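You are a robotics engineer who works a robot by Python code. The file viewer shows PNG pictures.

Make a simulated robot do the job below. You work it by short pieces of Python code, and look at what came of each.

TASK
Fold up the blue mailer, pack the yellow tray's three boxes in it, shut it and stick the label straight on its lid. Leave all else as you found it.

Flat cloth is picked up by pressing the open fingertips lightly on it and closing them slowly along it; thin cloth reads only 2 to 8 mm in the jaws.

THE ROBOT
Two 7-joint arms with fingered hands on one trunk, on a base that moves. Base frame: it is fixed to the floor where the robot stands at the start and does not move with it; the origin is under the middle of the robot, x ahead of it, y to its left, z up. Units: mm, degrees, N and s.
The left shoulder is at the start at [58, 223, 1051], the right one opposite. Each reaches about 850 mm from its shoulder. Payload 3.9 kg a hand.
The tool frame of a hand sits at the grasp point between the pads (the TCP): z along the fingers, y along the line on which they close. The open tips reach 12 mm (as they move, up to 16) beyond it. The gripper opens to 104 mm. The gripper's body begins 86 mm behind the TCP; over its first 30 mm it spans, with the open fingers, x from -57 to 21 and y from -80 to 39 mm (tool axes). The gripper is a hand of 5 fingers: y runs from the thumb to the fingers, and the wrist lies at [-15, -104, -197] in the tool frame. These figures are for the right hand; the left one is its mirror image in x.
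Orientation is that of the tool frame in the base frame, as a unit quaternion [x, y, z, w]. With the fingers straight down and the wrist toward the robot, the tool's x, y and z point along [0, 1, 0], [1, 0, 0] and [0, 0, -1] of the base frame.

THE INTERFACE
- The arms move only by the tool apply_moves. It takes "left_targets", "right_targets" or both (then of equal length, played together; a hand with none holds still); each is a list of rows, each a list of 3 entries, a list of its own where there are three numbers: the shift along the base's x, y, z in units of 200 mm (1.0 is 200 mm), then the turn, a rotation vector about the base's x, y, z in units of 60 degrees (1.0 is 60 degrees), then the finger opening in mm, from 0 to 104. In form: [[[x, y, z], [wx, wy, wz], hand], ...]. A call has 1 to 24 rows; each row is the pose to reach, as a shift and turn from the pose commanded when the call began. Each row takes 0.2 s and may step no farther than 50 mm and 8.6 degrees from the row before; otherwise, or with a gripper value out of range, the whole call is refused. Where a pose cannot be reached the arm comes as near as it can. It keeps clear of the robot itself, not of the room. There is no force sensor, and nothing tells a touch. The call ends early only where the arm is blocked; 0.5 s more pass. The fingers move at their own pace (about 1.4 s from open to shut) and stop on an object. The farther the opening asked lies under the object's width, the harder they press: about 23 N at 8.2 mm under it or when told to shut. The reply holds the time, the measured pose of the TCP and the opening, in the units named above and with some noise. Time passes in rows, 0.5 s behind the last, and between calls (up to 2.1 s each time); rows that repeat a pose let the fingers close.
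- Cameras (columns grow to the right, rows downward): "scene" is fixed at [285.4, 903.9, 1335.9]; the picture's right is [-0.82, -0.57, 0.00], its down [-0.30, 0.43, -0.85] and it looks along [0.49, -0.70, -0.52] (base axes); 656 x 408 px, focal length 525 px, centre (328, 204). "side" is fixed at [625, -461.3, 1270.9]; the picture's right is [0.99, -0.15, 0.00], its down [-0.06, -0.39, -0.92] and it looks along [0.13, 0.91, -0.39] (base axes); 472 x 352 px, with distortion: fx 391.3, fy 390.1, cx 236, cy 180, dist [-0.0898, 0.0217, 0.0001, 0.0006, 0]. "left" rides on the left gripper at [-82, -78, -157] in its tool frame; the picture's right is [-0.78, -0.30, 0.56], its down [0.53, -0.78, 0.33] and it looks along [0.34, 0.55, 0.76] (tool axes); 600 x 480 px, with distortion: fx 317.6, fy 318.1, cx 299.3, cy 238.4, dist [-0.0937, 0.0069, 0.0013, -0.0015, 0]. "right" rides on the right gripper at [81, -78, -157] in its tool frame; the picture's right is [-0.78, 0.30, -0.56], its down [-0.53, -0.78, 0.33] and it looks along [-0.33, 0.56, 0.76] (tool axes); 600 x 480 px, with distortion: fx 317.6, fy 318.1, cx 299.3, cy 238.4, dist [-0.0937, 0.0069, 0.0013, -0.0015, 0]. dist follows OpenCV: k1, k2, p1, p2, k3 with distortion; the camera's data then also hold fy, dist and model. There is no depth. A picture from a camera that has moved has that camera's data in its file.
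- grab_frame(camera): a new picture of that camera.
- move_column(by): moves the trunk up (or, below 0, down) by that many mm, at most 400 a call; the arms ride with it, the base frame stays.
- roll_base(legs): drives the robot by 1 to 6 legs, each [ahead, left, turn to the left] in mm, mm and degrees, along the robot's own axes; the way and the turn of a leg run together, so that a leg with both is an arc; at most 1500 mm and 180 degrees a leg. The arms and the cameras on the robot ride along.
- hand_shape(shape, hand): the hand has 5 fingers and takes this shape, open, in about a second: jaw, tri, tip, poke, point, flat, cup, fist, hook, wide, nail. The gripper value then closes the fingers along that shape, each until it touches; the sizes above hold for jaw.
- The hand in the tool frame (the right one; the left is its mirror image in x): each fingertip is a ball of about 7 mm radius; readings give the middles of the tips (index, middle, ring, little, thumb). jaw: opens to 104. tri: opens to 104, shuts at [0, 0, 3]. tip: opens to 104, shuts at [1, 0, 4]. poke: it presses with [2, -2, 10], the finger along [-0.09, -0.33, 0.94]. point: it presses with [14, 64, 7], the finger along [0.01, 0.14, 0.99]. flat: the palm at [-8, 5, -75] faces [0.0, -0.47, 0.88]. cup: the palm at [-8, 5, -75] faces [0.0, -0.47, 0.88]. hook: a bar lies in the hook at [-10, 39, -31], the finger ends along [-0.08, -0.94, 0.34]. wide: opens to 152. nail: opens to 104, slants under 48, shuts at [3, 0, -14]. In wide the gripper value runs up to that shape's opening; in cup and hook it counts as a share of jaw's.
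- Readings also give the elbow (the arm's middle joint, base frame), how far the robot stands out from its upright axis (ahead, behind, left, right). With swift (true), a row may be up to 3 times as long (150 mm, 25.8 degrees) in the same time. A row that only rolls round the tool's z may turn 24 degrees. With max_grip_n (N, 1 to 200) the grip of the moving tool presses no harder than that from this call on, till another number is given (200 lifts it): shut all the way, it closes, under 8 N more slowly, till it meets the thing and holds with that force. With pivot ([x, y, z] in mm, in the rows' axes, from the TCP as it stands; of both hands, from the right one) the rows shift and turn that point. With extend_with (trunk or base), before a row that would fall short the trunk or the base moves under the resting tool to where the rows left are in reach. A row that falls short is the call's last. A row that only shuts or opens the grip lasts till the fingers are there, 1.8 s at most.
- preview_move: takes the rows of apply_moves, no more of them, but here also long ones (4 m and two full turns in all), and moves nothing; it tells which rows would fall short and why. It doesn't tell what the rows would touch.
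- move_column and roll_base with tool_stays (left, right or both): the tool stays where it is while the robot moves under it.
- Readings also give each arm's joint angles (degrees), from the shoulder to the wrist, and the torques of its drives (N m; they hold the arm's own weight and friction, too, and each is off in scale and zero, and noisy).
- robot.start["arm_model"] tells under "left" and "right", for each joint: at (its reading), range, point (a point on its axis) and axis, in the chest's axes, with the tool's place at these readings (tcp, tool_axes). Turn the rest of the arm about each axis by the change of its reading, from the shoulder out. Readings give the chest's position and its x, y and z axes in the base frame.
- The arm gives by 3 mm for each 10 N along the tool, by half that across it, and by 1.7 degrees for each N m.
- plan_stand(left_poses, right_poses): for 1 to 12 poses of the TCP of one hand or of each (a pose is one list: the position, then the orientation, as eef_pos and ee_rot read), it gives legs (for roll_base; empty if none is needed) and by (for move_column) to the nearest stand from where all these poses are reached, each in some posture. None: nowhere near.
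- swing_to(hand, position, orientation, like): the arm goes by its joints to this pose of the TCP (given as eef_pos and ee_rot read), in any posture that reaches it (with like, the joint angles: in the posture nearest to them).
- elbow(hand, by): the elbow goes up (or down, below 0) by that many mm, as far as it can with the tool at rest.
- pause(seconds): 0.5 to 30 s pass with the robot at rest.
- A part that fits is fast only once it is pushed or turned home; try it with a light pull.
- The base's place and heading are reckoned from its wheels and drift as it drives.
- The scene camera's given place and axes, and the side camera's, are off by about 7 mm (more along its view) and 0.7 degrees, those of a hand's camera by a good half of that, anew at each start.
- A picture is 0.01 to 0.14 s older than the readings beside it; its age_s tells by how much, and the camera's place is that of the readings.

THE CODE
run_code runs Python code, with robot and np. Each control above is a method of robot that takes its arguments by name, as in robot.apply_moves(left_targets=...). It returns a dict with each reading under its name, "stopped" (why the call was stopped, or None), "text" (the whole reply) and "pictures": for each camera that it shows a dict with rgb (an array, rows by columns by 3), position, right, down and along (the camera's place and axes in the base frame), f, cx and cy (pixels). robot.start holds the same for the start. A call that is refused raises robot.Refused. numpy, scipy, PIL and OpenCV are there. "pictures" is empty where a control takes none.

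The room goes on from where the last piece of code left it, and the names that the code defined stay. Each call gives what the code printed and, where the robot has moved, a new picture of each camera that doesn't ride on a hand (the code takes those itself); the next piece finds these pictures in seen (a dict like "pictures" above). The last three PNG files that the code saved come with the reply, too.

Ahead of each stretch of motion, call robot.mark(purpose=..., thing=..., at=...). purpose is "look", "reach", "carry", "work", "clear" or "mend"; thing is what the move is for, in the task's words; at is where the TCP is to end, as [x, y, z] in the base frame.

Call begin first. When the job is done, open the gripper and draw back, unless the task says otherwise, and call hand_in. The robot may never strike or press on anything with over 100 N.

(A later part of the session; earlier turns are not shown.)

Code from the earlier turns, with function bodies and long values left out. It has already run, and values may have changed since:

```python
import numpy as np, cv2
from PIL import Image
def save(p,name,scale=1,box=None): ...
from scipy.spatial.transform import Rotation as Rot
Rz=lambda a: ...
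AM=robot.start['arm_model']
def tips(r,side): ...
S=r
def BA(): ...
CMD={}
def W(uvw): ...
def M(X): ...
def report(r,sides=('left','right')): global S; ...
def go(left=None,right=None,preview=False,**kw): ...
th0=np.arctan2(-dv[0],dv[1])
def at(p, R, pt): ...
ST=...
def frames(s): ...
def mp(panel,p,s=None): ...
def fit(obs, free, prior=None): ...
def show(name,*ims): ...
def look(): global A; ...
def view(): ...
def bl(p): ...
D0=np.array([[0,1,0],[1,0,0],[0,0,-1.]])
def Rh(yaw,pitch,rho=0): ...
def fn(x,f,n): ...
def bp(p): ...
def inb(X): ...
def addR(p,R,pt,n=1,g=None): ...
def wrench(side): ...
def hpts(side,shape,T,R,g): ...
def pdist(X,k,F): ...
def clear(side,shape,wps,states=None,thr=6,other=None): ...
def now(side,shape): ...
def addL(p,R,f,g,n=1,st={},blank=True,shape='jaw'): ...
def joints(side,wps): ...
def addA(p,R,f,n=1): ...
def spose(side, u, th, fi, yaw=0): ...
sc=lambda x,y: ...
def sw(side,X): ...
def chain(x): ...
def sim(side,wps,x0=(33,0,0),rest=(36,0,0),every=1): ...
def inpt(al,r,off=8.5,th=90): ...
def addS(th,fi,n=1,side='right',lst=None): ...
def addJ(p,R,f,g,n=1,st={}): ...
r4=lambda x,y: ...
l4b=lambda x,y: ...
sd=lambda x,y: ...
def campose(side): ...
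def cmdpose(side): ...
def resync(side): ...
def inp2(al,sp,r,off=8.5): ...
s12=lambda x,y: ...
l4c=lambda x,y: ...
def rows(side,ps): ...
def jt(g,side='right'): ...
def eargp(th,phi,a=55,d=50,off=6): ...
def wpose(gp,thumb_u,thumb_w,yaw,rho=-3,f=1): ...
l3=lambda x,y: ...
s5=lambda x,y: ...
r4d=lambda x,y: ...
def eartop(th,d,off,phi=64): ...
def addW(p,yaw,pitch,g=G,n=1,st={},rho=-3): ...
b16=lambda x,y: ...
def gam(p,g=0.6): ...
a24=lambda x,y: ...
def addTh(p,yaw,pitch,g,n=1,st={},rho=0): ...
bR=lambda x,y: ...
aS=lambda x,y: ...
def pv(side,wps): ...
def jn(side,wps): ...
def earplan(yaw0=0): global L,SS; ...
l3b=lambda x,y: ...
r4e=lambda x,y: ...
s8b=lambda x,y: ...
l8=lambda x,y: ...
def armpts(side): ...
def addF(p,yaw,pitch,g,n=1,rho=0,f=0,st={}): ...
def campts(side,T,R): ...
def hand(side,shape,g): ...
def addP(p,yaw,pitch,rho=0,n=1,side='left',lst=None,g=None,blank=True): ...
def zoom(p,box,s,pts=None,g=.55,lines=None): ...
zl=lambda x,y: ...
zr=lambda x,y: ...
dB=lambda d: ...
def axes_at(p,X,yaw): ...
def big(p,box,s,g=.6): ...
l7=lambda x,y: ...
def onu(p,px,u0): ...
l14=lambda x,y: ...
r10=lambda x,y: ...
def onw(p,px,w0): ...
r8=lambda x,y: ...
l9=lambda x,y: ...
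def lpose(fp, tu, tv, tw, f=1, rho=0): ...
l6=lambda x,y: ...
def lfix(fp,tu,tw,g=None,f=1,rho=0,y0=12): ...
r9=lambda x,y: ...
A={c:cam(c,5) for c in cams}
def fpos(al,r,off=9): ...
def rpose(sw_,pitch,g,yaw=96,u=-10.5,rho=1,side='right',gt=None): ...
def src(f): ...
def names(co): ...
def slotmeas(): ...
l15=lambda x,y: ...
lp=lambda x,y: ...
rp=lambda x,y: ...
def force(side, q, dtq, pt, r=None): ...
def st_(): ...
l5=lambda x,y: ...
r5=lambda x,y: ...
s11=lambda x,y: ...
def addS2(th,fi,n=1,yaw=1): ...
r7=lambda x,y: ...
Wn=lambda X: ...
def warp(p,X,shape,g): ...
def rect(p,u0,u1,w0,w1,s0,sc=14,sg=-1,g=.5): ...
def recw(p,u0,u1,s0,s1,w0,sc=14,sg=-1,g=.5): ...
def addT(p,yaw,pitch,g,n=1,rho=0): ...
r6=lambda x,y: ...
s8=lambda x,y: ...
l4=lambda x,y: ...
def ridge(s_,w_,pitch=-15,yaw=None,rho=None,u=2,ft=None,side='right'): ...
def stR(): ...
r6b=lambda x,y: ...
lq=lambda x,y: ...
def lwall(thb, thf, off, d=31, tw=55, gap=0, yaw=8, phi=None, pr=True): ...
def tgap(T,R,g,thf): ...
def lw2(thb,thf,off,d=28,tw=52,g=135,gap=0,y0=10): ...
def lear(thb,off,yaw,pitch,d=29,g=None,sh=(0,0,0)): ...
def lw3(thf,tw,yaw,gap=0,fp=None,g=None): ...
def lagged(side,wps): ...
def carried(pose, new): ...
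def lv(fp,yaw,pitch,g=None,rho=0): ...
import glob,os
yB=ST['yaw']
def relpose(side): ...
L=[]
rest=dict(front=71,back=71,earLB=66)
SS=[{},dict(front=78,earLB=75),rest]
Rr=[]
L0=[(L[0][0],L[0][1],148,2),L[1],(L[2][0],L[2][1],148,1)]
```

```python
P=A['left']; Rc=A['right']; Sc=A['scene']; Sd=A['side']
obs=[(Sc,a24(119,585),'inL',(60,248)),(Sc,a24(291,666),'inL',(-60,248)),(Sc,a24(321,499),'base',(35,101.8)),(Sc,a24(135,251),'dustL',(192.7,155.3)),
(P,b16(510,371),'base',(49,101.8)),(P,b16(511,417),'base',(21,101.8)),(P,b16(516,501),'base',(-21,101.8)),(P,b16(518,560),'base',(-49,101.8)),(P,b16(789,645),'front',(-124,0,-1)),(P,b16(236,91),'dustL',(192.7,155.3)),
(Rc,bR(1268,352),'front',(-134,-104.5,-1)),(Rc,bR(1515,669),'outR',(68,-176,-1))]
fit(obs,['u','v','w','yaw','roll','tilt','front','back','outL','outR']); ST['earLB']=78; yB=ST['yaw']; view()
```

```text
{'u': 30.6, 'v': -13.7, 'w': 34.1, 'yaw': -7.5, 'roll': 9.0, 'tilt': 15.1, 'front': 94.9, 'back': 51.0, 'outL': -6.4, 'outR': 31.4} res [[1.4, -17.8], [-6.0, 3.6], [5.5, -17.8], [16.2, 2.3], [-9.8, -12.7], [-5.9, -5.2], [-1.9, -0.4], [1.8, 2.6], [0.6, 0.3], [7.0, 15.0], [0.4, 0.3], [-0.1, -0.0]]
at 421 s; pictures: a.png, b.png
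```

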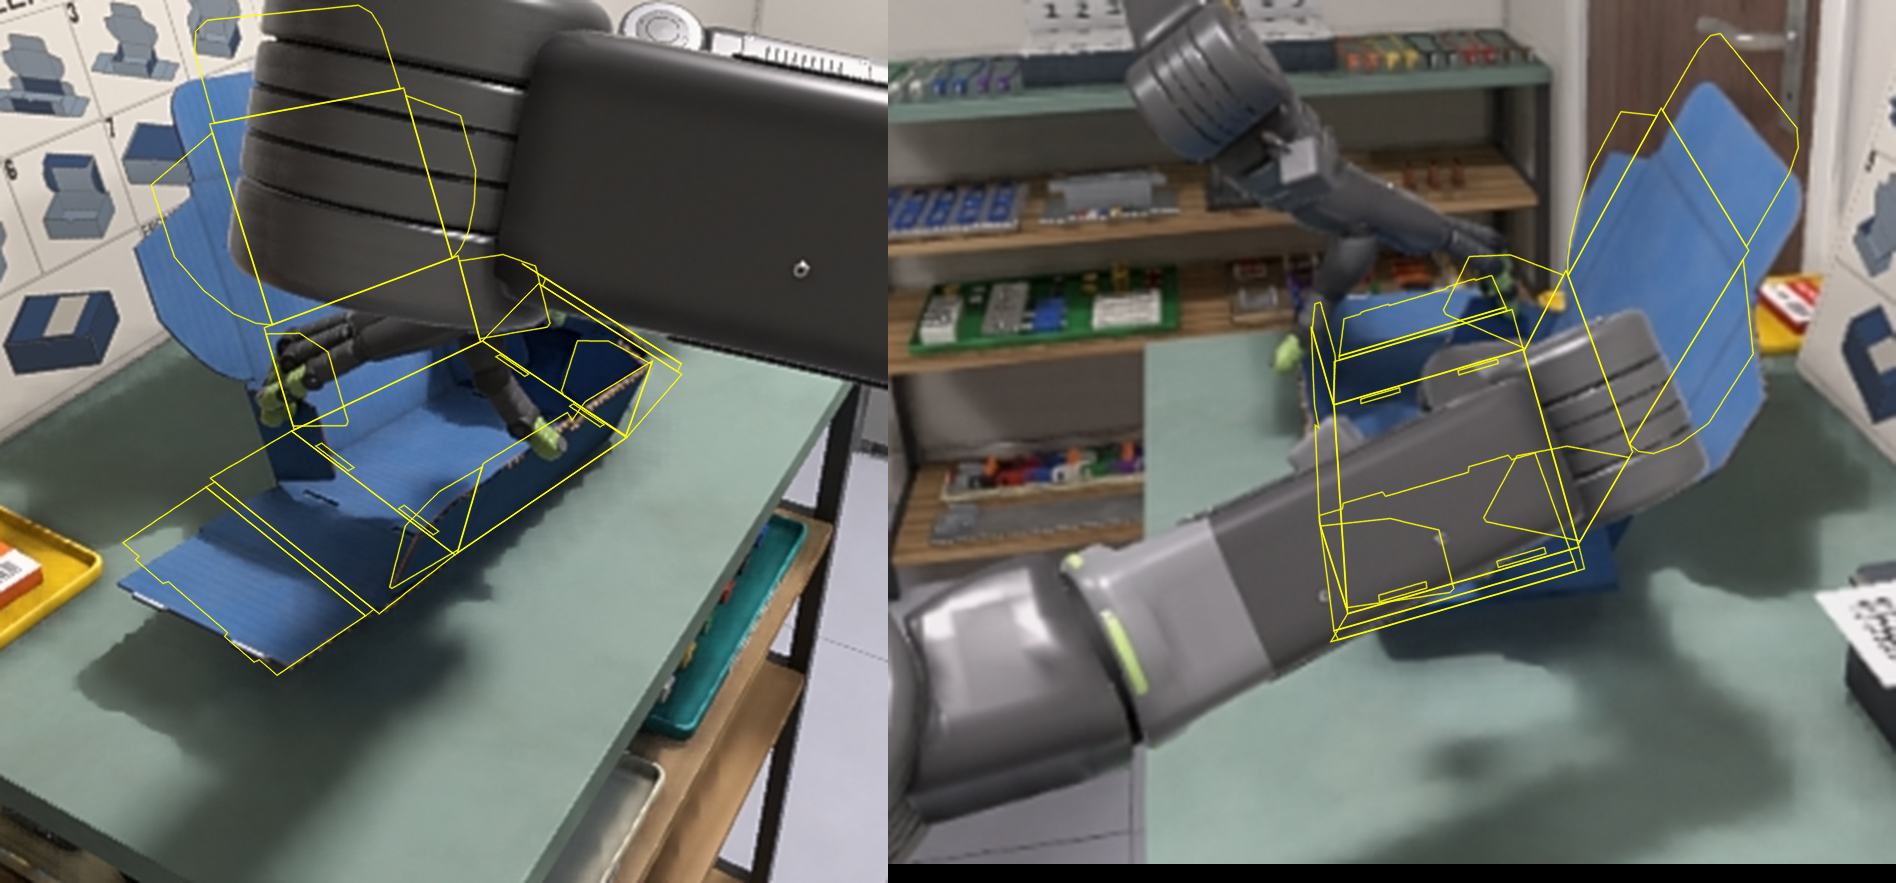

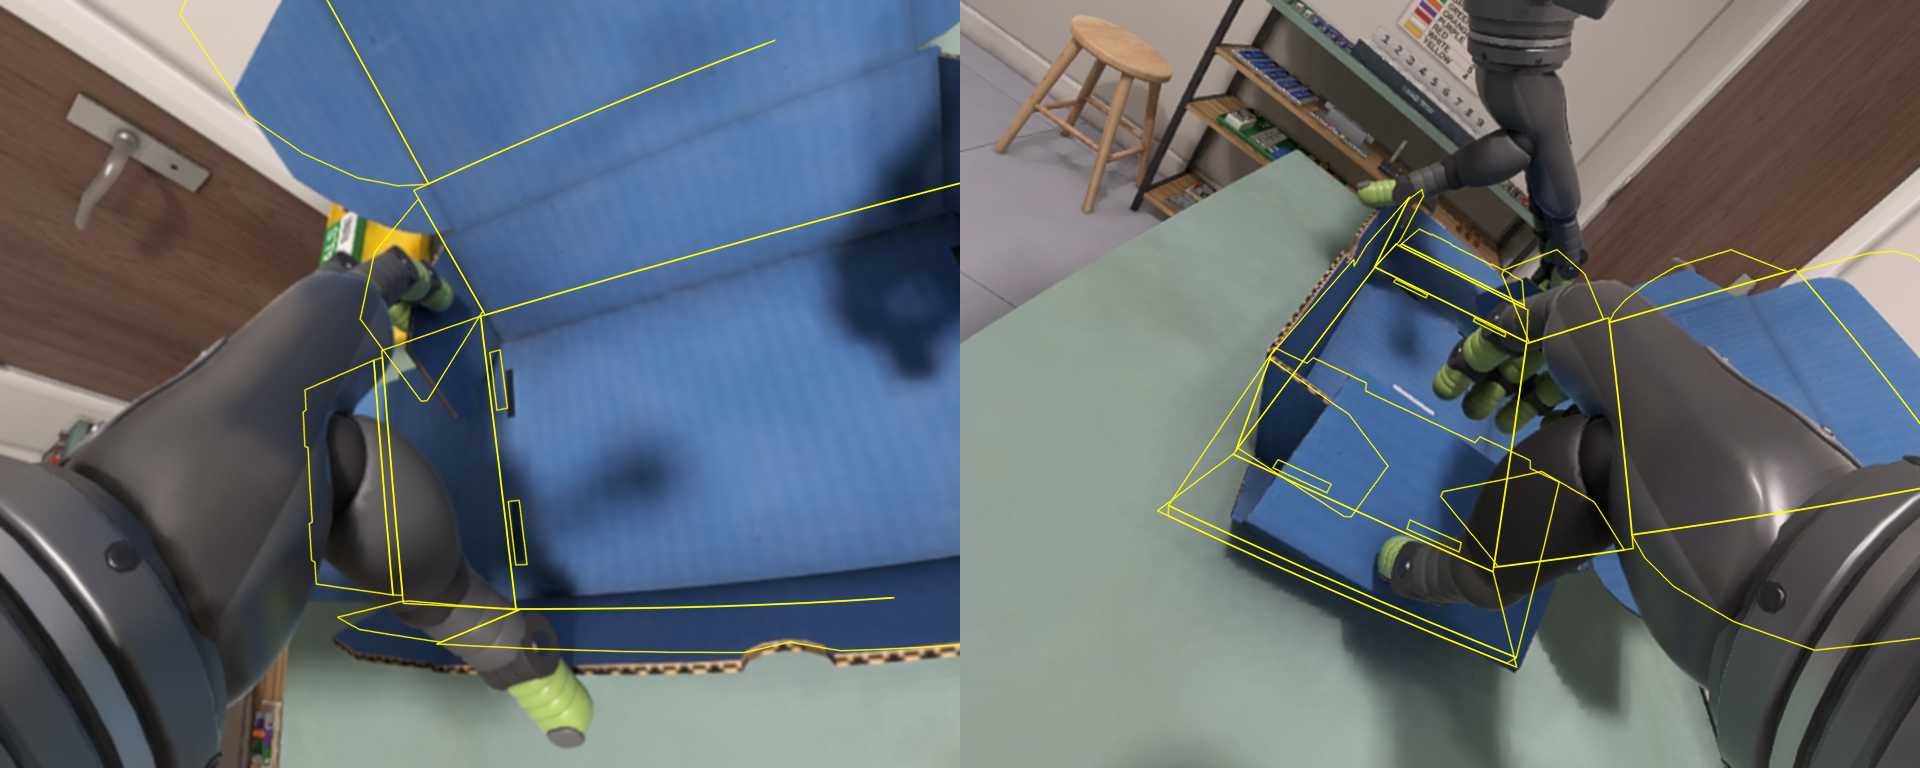

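```python
ST.update(u=40,v=0,w=16,yaw=1,roll=8,tilt=0,front=72,back=70,outL=0,outR=35)
fit(obs,['u','v','w','yaw','roll','front','back','outR']);
fit(obs,['u','v','w','yaw','roll','tilt','front','back','outL','outR']); yB=ST['yaw']; view()
```

```text
{'u': 37.1, 'v': -7.4, 'w': 18.5, 'yaw': -3.3, 'roll': 9.5, 'front': 74.5, 'back': 62.5, 'outR': 43.4} res [[-0.3, -5.8], [-2.5, -4.7], [0.7, -3.2], [7.6, 25.4], [-0.1, -1.7], [0.5, 0.4], [-0.7, -0.2], [-0.6, 1.6], [-1.2, 3.1], [42.8, 43.6], [2.0, 2.3], [1.3, 0.8]]
{'u': 30.6, 'v': -13.7, 'w': 34.1, 'yaw': -7.5, 'roll': 9.0, 'tilt': 15.1, 'front': 94.9, 'back': 51.0, 'outL': -6.4, 'outR': 31.4} res [[1.4, -17.8], [-6.0, 3.6], [5.5, -17.8], [16.2, 2.3], [-9.8, -12.7], [-5.9, -5.2], [-1.9, -0.4], [1.8, 2.6], [0.6, 0.3], [7.0, 15.0], [0.4, 0.3], [-0.1, -0.0]]
at 421 s; pictures: a.png, b.png
```

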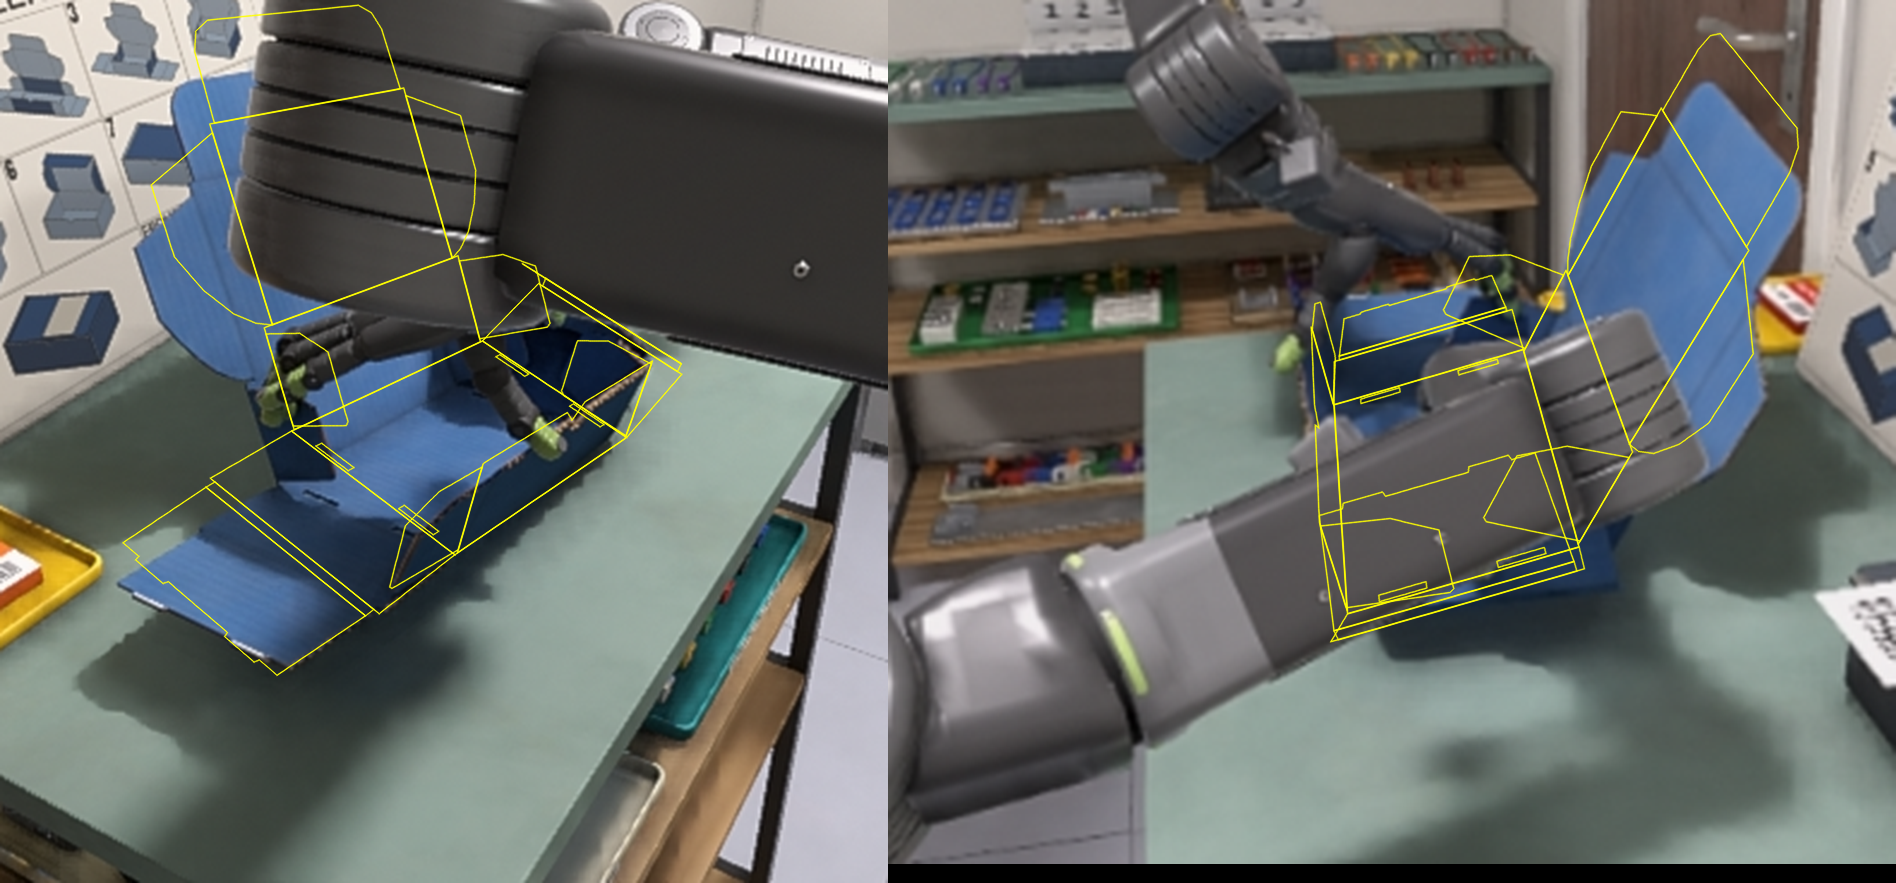

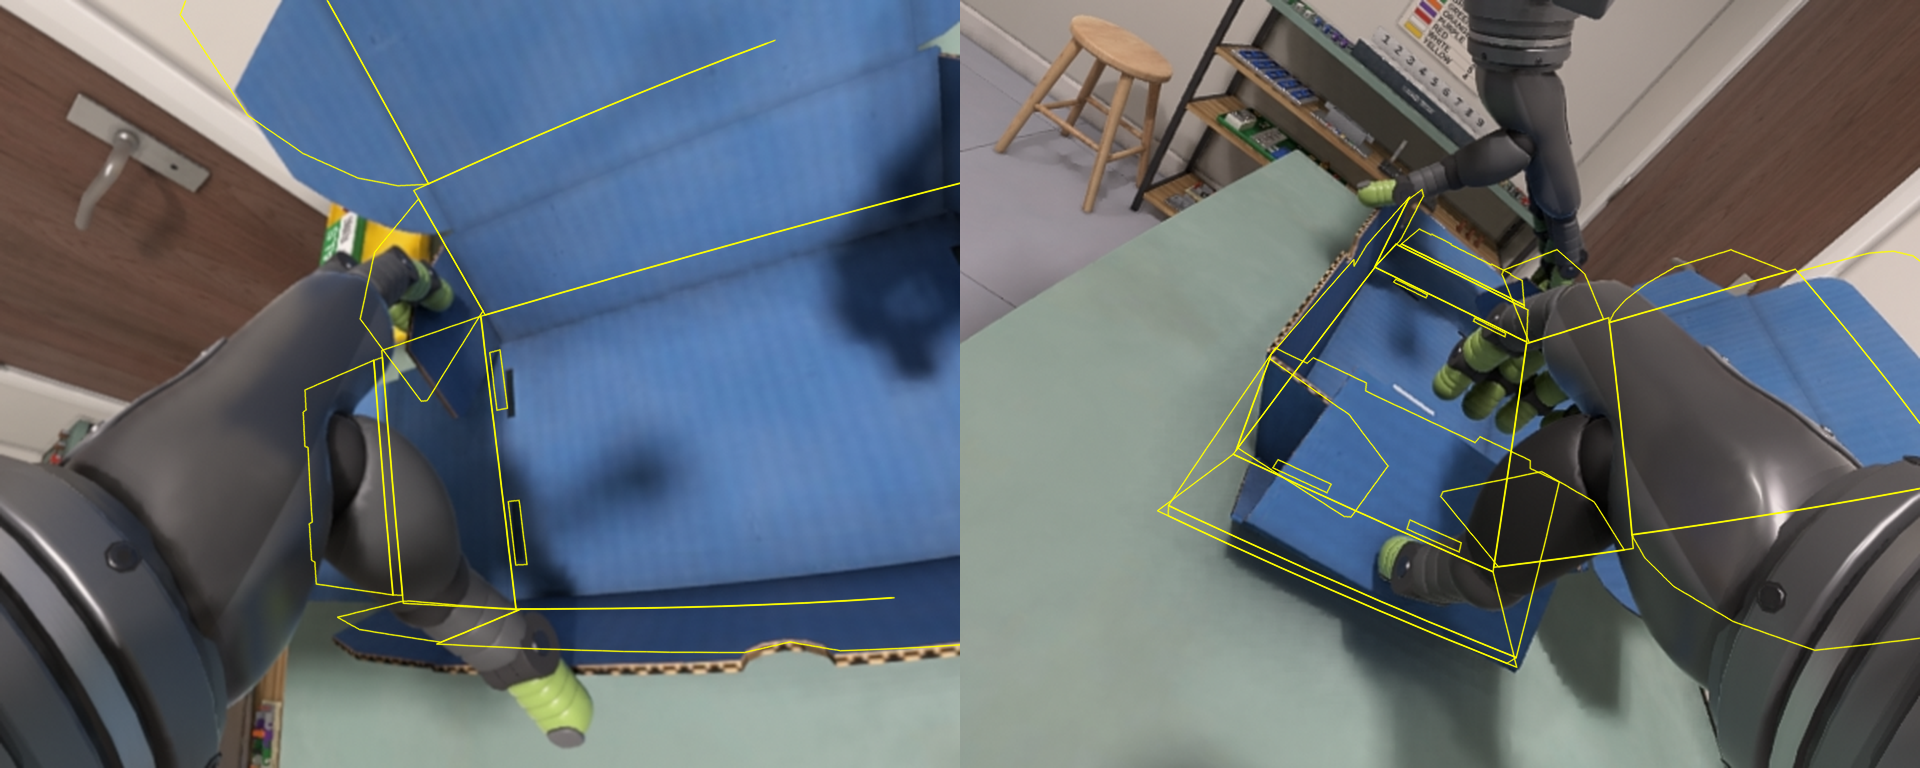

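```python
obs[3]=(Sc,a24(135,251),'dustL',(236,155.3)); obs[9]=(P,b16(236,91),'dustL',(236,155.3))
ST.update(u=37,v=-7,w=18,yaw=-3,roll=9,tilt=0,front=72,back=66,outL=0,outR=40)
fit(obs,['u','v','w','yaw','roll','front','back','outR','outL']); yB=ST['yaw']; view()
```

```text
{'u': 38.5, 'v': -6.1, 'w': 16.0, 'yaw': -2.7, 'roll': 9.1, 'front': 72.6, 'back': 67.3, 'outR': 42.5, 'outL': -1.0} res [[-0.5, -0.5], [-2.3, 0.5], [-0.2, -1.0], [1.1, -2.2], [0.1, -0.1], [0.9, 1.6], [0.2, 0.3], [0.6, 1.5], [-2.9, 3.6], [0.7, -0.4], [1.5, 4.0], [2.2, 1.2]]
at 421 s; pictures: a.png, b.png
```

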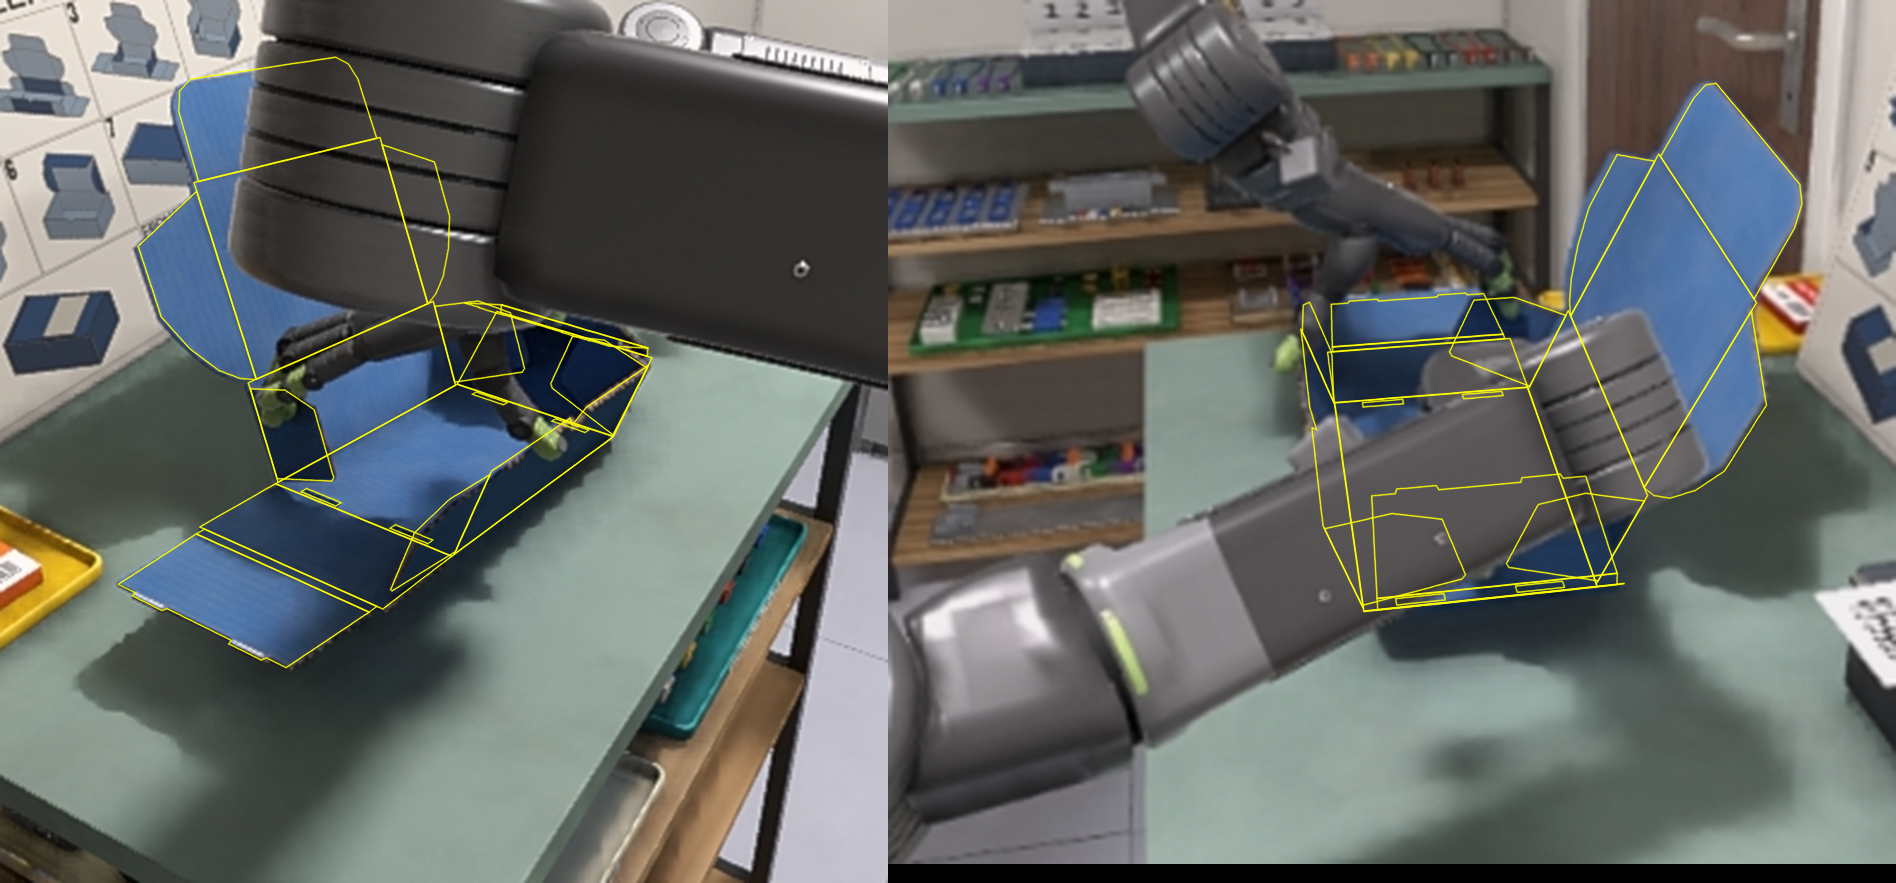

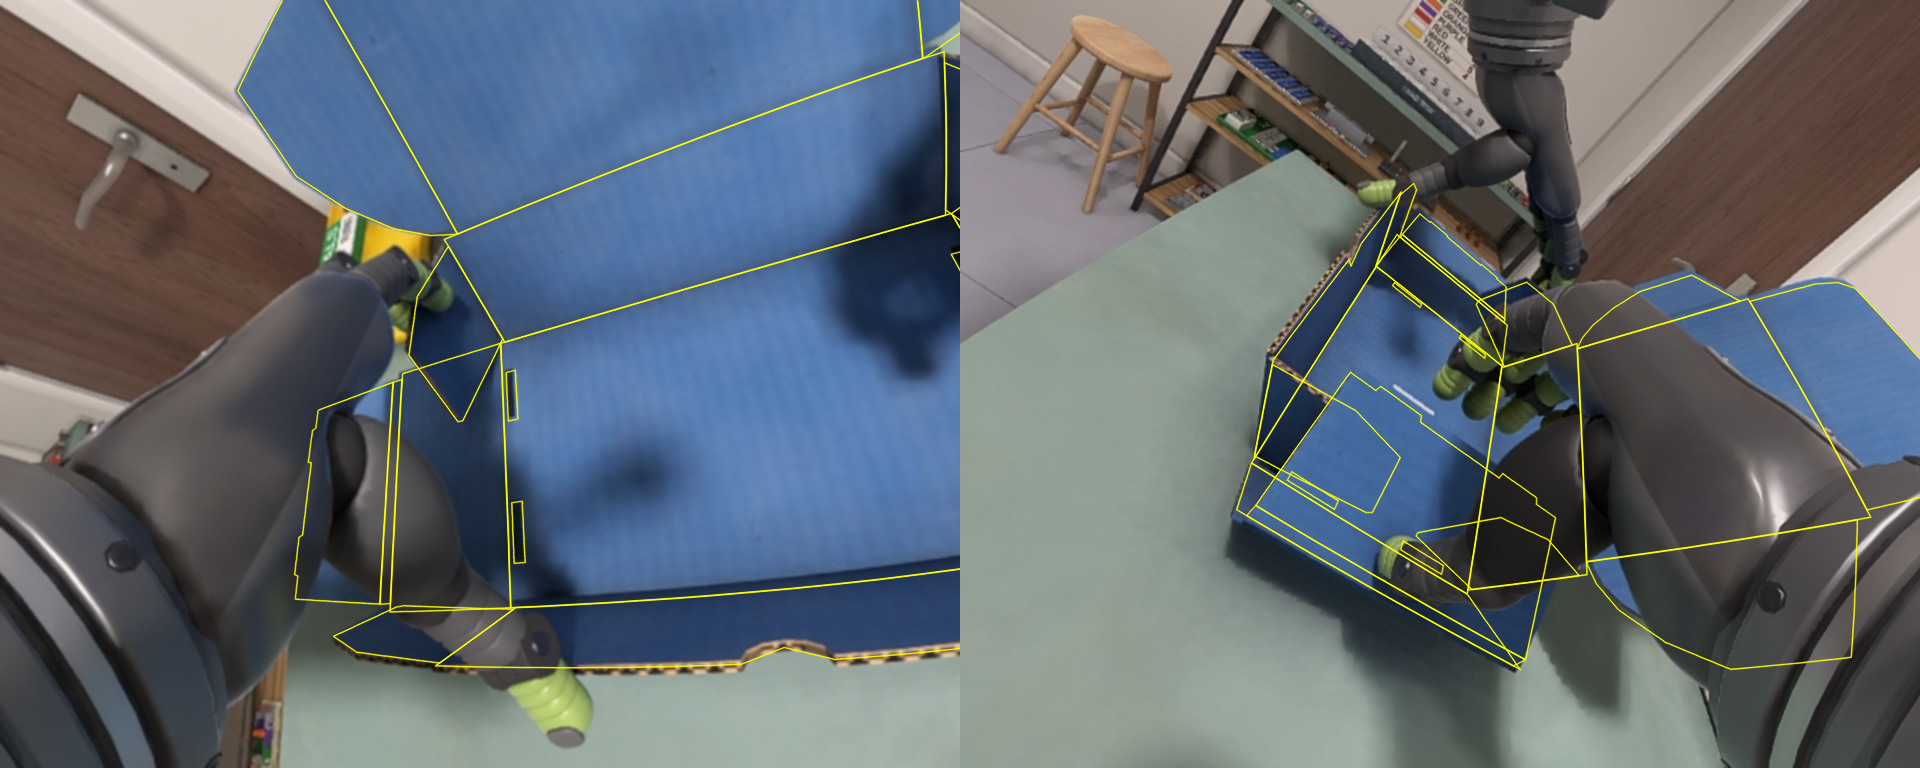

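```python
tl=M(tips(S,'left')); print(np.round(S['left_fingertips'],1))
Fe=frames(ST)['earLB']; pe=(tl-Fe[:3,3])@Fe[:3,:3]; print('tips in ear coords',pe.round(1)); print(inb(tl).round(1))
EP=(pe[0]+pe[1])/2
for b in (67,72,78,84,88.5): print(b,inb(mp('earLB',EP,dict(ST,back=b))).round(1))
show('c.png',big(A['left'],(220,130,340,280),6),big(A['scene'],(215,170,295,260),10),big(A['side'],(205,135,265,185),14))
```

```text
[[ -6.2  81.6 -12. ]
 [ 12.2  80.3 -11.9]
 [ 27.8  82.2 -15.3]
 [ 45.3  77.4 -36. ]
 [  0.1 -81.9 -13.1]]
tips in ear coords [[124.4 141.1   7.6]
 [120.2 150.4  -7.8]
 [120.8 157.3 -22.2]
 [134.4 177.7 -34.9]
 [ 63.8 273.1  82.9]]
[[  55.3  104.7   66.5]
 [  48.2  121.6   64.8]
 [  45.   137.2   66.9]
 [  34.2  153.8   86.1]
 [-101.7   58.5   66.5]]
67 [[ 52.1 113.2  65.7]]
72 [[ 46.4 113.2  64.1]]
78 [[ 39.9 113.2  61.5]]
84 [[ 33.6 113.2  58.2]]
88.5 [[ 29.1 113.2  55.3]]
at 421 s; pictures: none, as the robot has not moved
```

View /tmp/c.png

```text
The path /tmp/c.png does not exist. Please provide a valid path.
```

```python
import os; print(os.getcwd())
Image.open('c.png').save('c2.png')
```

```text
/workdir/runs/start0
at 421 s; pictures: none, as the robot has not moved
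```

```python
show('a.png',big(A['left'],(220,130,340,280),6),big(A['scene'],(215,170,295,260),8),big(A['side'],(205,135,265,185),10))
```

```text
at 421 s; pictures: a.png
```

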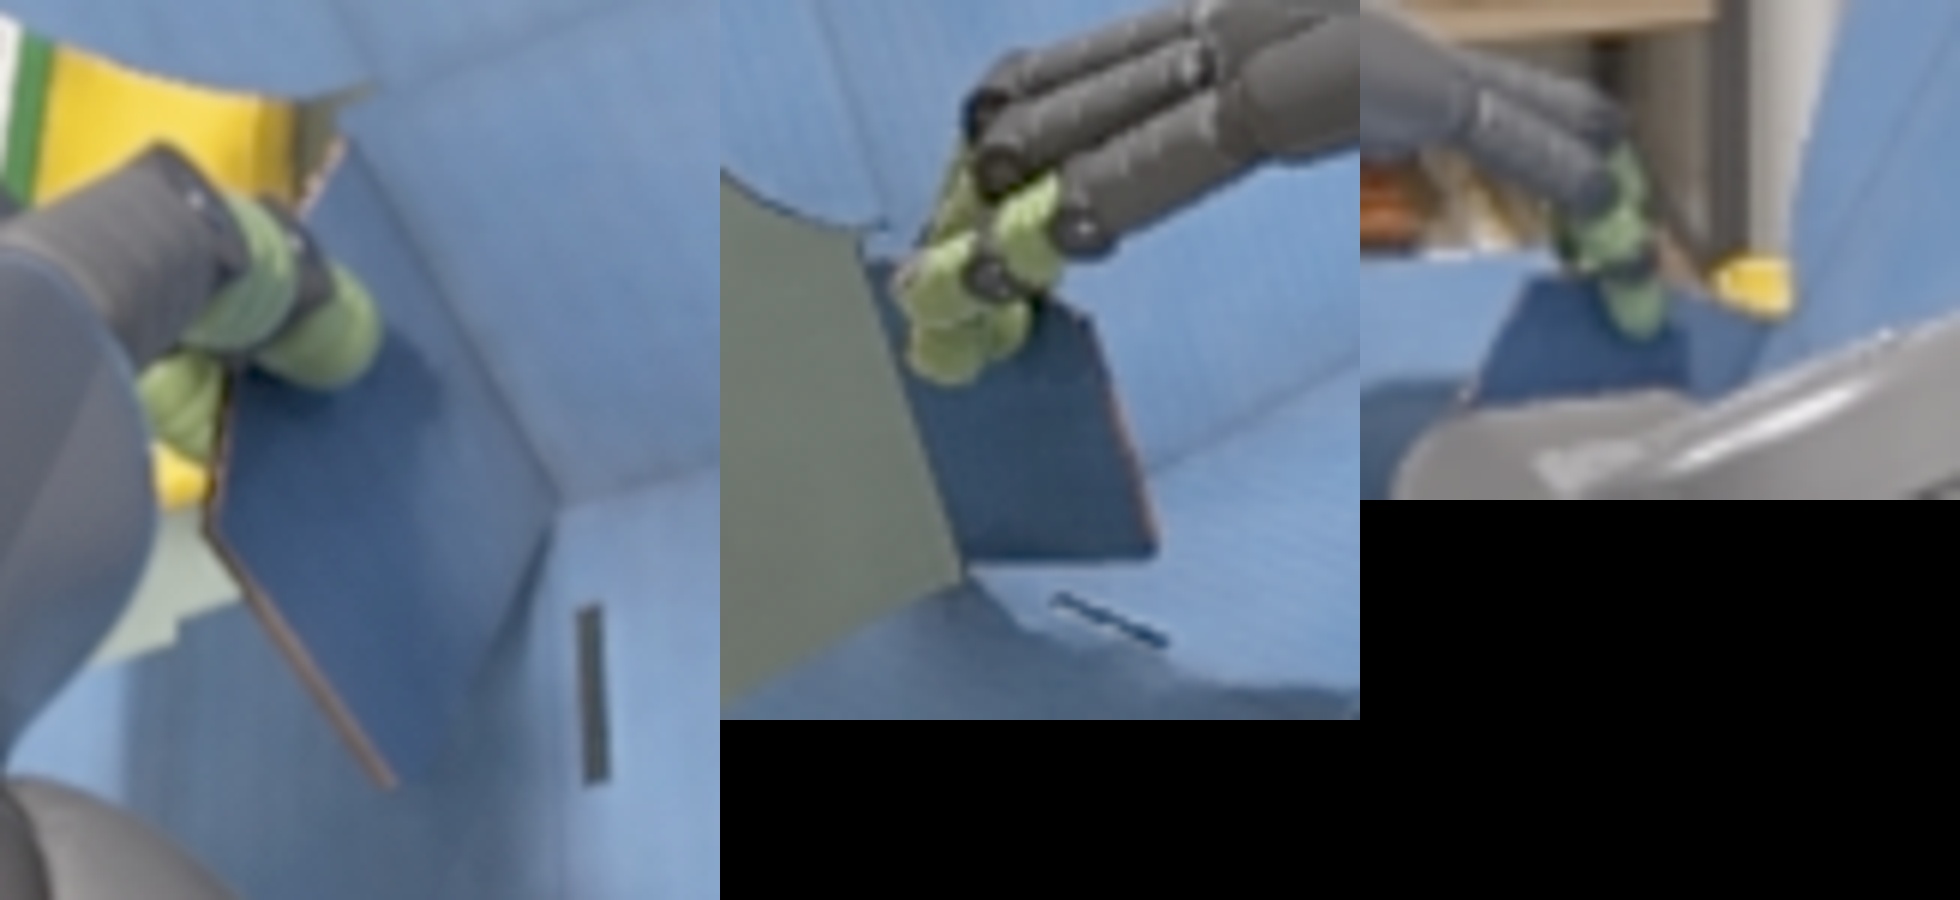

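```python
ST9=dict(ST)
def rolled(r,back):
    return dict(ST9,roll=r,w=max(0,107*np.sin(np.radians(r))-.9*r/9.1),v=-5-1.1*r/9.1,back=back)
def lmid(pM,yaw,pitch,g,rho=4,n=1):
    R=Rh(yB+yaw,pitch,rho); t=jt(g,'left'); T=at(pM,R,(t[0]+t[1])/2); print(g,inb(T+t@(Rz(th0).T@R).T)[[0,1,2,4]].round(1).tolist()); return (T,R,g,n)
ST.update(rolled(0,72)); ST['outL']=0; yB=ST['yaw']
print(relpose('left'))
L=[];SS=[]
for r,b,p,g,dw in[(6.5,68,-2,138,0),(3.5,69,-5,126,0),(.5,70,-6,114,0),(0,71,0,102,0),(0,72,8,92,-1),(0,73,16,86,-1),(0,74,24,86,-2),(0,74,30,86,-3),(0,74,34,86,-6),(0,74,35,86,-10)]:
    s_=rolled(r,b); L.append(lmid(mp('earLB',EP,s_)+[0,0,dw],20.5,p,g)); SS.append(dict(s_,end=1))
clear('left','jaw',L,SS,thr=8,other=armpts('right'))
U=-5;Rr=[]
addS2((-62,76),(10,108),1); addS2((-83,76),(2,118),1); addS2((-96,60),(-1,112),1); addS2((-94,42),(5,104),1)
for o in (32,45):
    print('outer',o); clear('right','jaw',Rr,[dict(outR=o,spR=56,inR=58)]*4,thr=14)
go(left=L,right=Rr,preview=True)
```

```text
(array([-21.3,  74.2,  81.6]), (np.float64(18.5), np.float64(3.0), np.float64(4.0)))
138 [[54.0, 95.9, 89.3], [48.1, 112.6, 89.3], [43.2, 126.8, 93.5], [-90.4, 49.1, 95.6]]
126 [[52.8, 100.3, 78.1], [46.9, 116.8, 78.1], [42.2, 131.6, 82.6], [-79.9, 56.9, 91.4]]
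114 [[51.7, 104.5, 66.6], [45.7, 120.6, 66.7], [41.1, 136.2, 71.5], [-69.9, 64.7, 81.3]]
102 [[50.5, 105.2, 64.3], [44.6, 121.1, 64.6], [39.7, 137.1, 69.7], [-61.1, 69.7, 65.8]]
92 [[49.4, 105.2, 62.9], [43.5, 121.2, 63.2], [38.1, 136.8, 68.5], [-52.4, 74.5, 49.5]]
86 [[48.2, 105.1, 62.5], [42.5, 121.2, 62.9], [36.5, 136.6, 68.2], [-45.7, 78.4, 36.1]]
86 [[47.0, 105.1, 61.1], [41.4, 121.2, 61.5], [35.0, 136.4, 66.7], [-42.8, 80.9, 21.4]]
86 [[47.0, 105.1, 60.1], [41.4, 121.2, 60.5], [34.6, 136.3, 65.7], [-38.7, 83.2, 11.0]]
86 [[47.0, 105.1, 57.0], [41.5, 121.2, 57.5], [34.4, 136.2, 62.6], [-35.4, 84.8, 1.9]]
86 [[47.0, 105.1, 53.0], [41.5, 121.2, 53.5], [34.3, 136.2, 58.6], [-34.5, 85.3, -3.5]]
0 wp 0 {'front': (6.8, 't2'), 'earLB': (-1.6, 'm2')}
1 wp 1 {'earLB': (-1.6, 'm2')}
2 wp 2 {'earLB': (-1.7, 'm2')}
3 wp 3 {'earLB': (-1.9, 'm2')}
4 wp 4 {'earLB': (-2.1, 'm2')}
5 wp 5 {'earLB': (-2.3, 'm2')}
6 wp 6 {'earLB': (-2.7, 'm2')}
7 wp 7 {'base': (3.5, 't2'), 'earLB': (-3.0, 'm2'), 'table': (5.5, 't2')}
8 wp 8 {'base': (-5.6, 't2'), 'front': (6.0, 't1'), 'earLB': (-4.2, 'm2'), 'table': (-3.6, 't2')}
9 wp 9 {'base': (-6.7, 't2'), 'front': (3.1, 't1'), 'earLB': (-4.6, 'm2'), 'table': (-7.5, 't2')}
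63.8 [[9.6, 109.6], [10.2, 109.0], [9.7, 113.1], [-62.0, 77.0]]
79.8 [[1.5, 119.7], [2.2, 119.0], [1.5, 123.0], [-83.0, 77.0]]
93.3 [[-1.5, 113.8], [-0.8, 113.0], [-1.6, 117.0], [-96.0, 61.0]]
101.8 [[4.4, 105.8], [5.2, 105.0], [4.1, 108.9], [-94.0, 43.0]]
outer 32
0 wp 0 {'spR': (12.0, 't2'), 'inR': (8.3, 't2')}
1 wp 1 {}
2 wp 2 {}
3 wp 3 {}
outer 45
0 wp 0 {'outR': (10.7, 't2'), 'spR': (5.8, 't2'), 'inR': (6.0, 't2')}
1 wp 1 {}
2 wp 2 {}
3 wp 3 {}
10 rows: every row is in reach
left fingertips at the last pose, as now bent (base frame): [[763.0, 433.0, 906.0], [756.0, 450.0, 907.0], [750.0, 464.0, 911.0], [728.0, 473.0, 927.0], [635.0, 393.0, 814.0]]
right fingertips at the last pose, as now bent (base frame): [[697.0, 203.0, 915.0], [714.0, 204.0, 916.0], [730.0, 203.0, 919.0], [745.0, 199.0, 931.0], [707.0, 139.0, 875.0]]
at 421 s; pictures: scene, side
```

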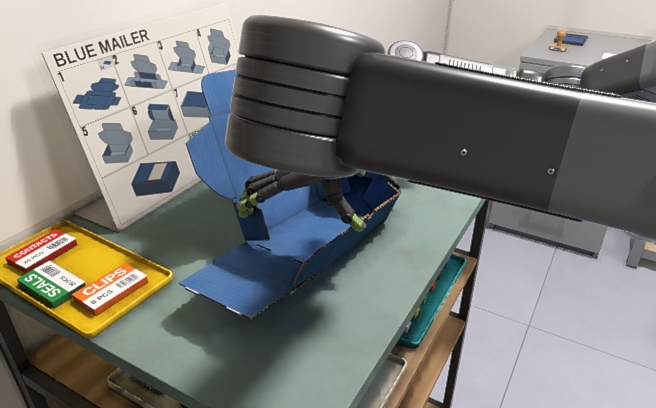

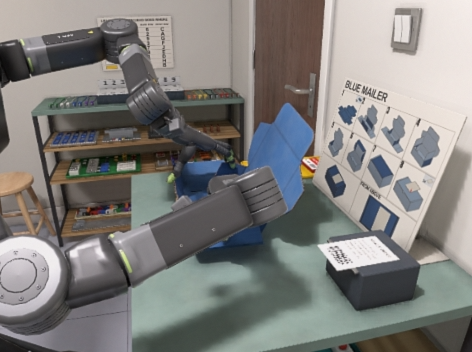

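```python
robot.mark(purpose='mend',thing='blue mailer (set it down, pin the floor)',at=[float(x) for x in W(L[-1][0])])
Rr=[(T,R,g,2) for T,R,g,n in Rr]
go(left=lagged('left',L)[:-1],right=Rr); look()
print(inb(M(tips(S,'left'))).round(1)); print(sw('right',M(tips(S,'right'))).round(1))
```

```text
left tcp [47.52 93.97 33.61] err [0.14 1.85 6.17] 1.5deg g 82.8 q [  89.   13. -127.  103.   14.  -99.  128.] tq [10.36, -2.89, 3.19, 2.19, 1.11, 2.59, -0.24]
   tips [[81.2, 97.8, 51.3], [93.6, 120.9, 72.5], [75.1, 131.7, 63.0], [63.1, 141.7, 75.0], [27.0, 88.4, 11.5]]
right tcp [  24.42 -156.37   77.31] err [-0.99  0.9   1.51] 0.4deg g 100.6 q [ 47.  37. -35.  70. 117. -78. -78.] tq [15.29, 4.73, 5.18, 4.98, 1.04, 0.22, 0.03]
   tips [[19.1, -105.8, 107.0], [37.2, -106.6, 104.1], [52.5, -108.5, 107.6], [69.4, -120.9, 123.2], [23.0, -203.7, 44.3]]
  >> left joints allow a turn about the tool's z of: [100.0, -60.0]
  >> right joints allow a turn about the tool's z of: [230.0, -100.0]
[[ 37.7 104.8  51.3]
 [ 49.  128.4  72.5]
 [ 29.9 138.3  63. ]
 [ 17.5 147.7  75. ]
 [-16.   92.8  11.5]]
[[  5.4 108. ]
 [  5.5 105.1]
 [  4.3 108.6]
 [ -7.3 124.2]
 [-92.2  45.3]]
at 423 s; pictures: scene, side, a.png, b.png
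```

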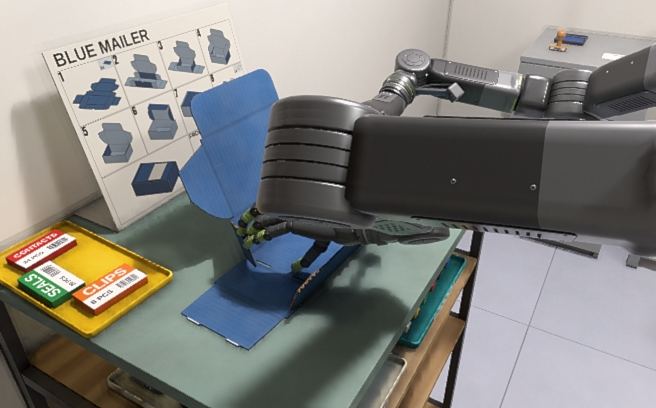

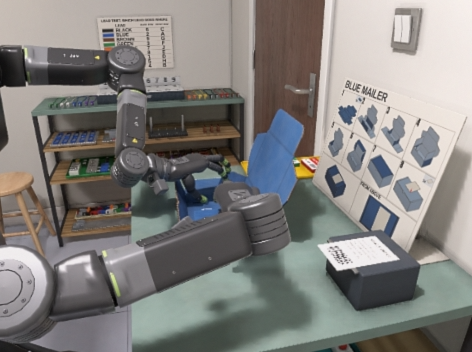

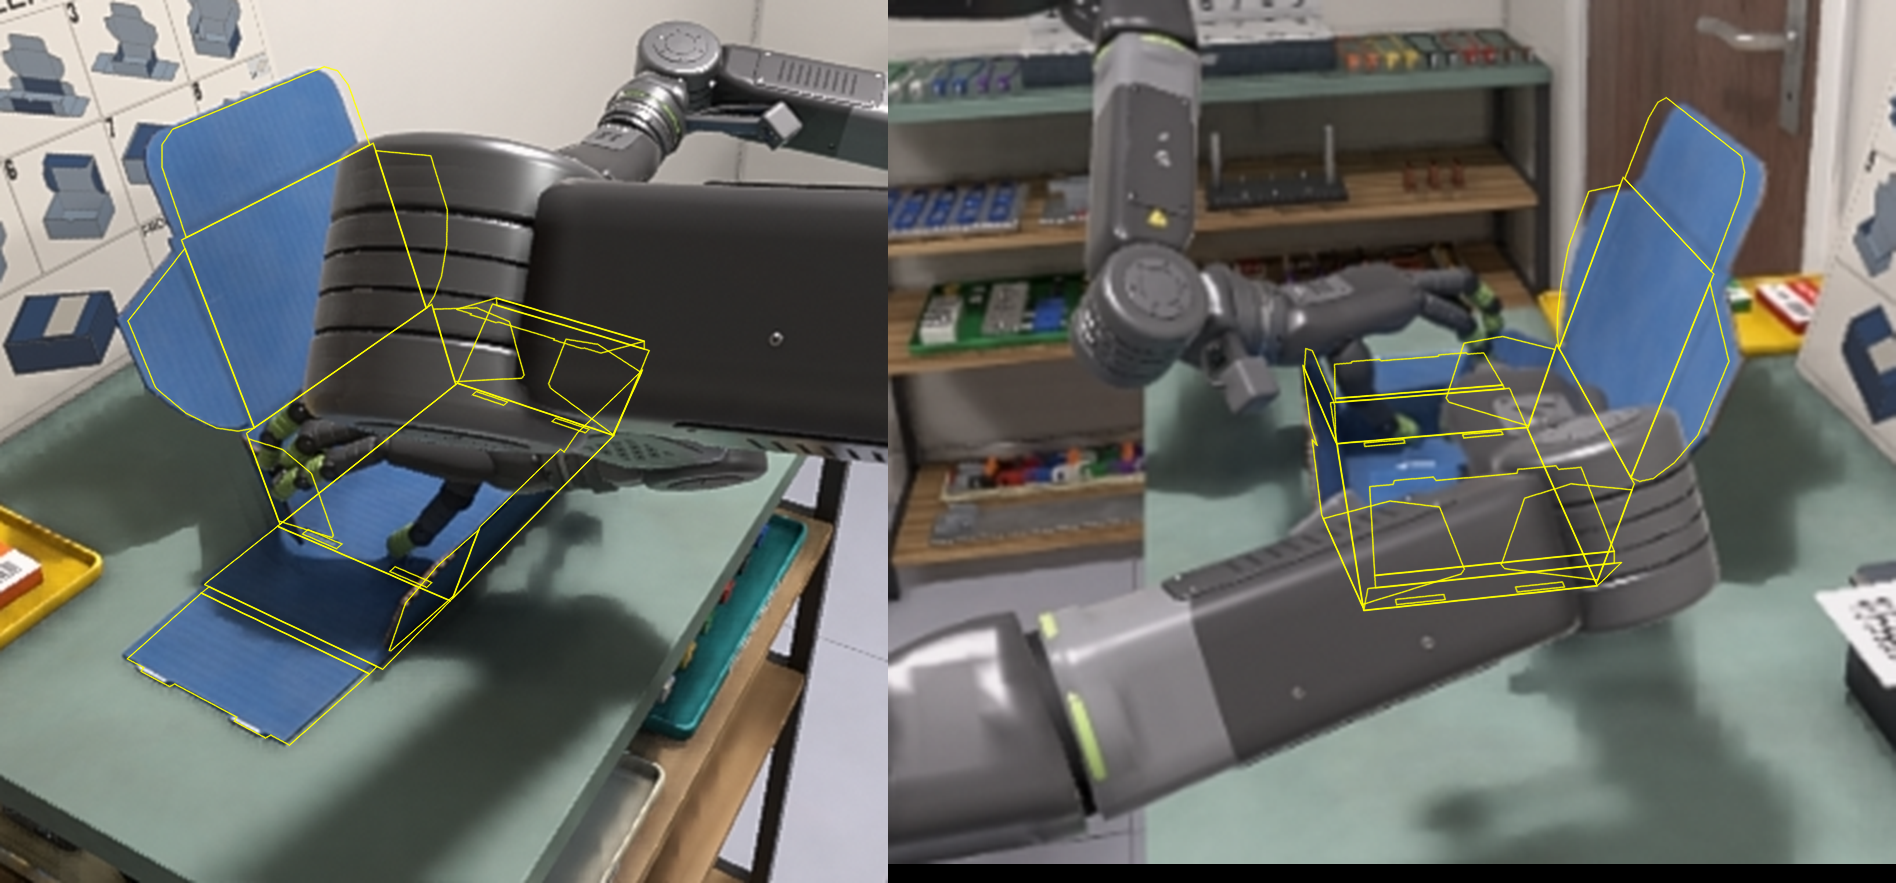

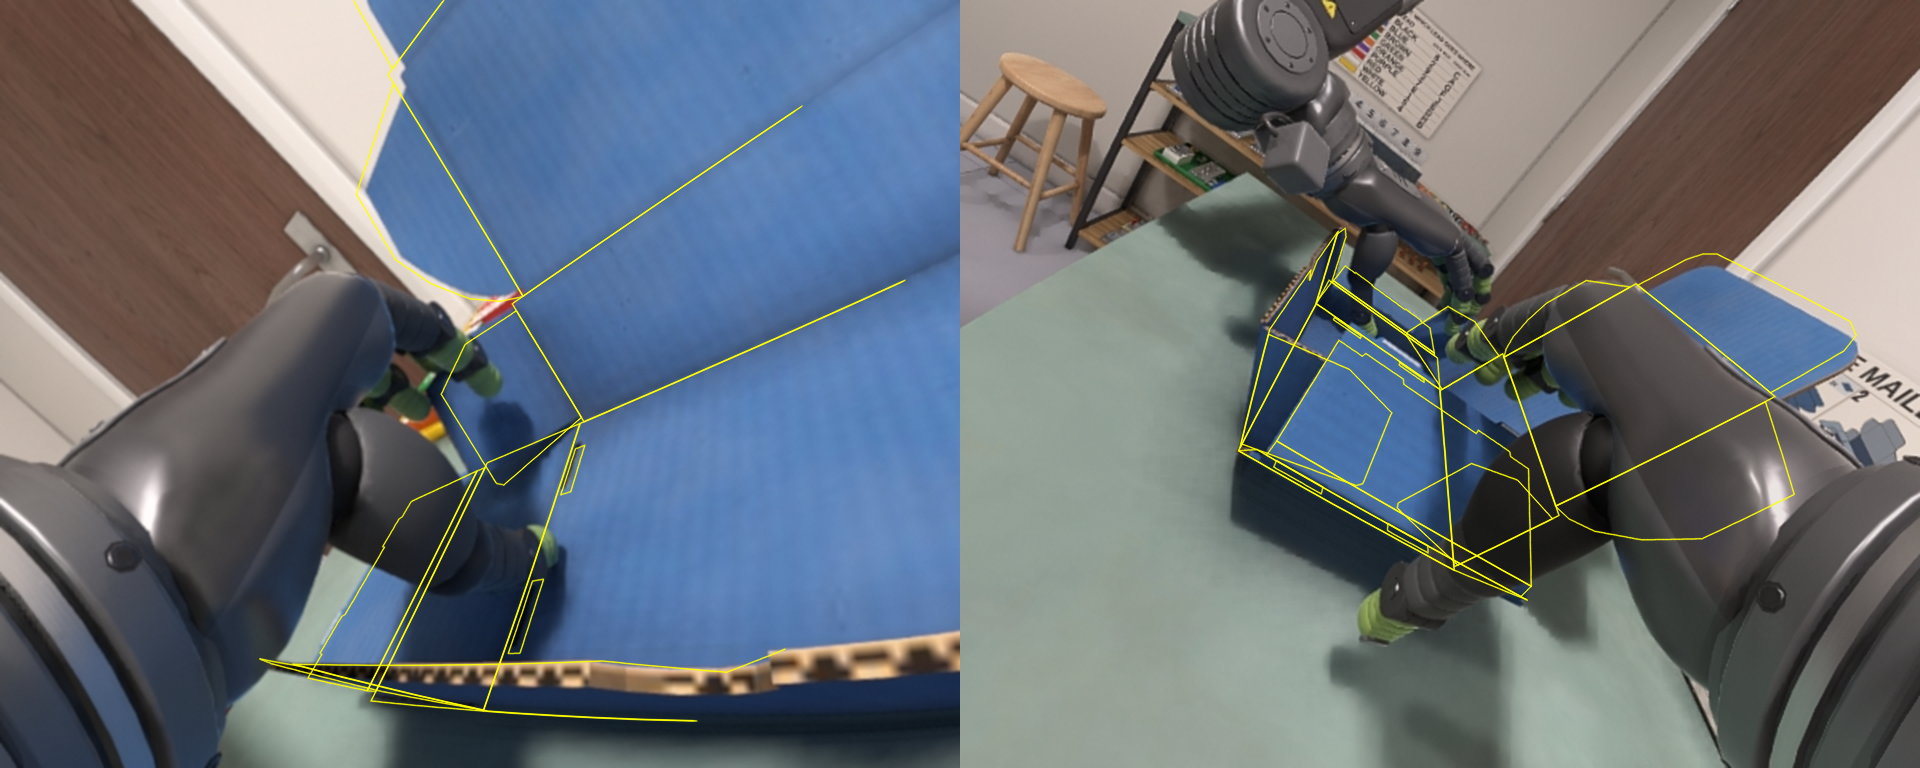

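```python
show('a.png',zoom(A['right'],(150,170,390,410),5),zoom(A['left'],(200,160,400,360),4))
```

```text
at 423 s; pictures: a.png
```

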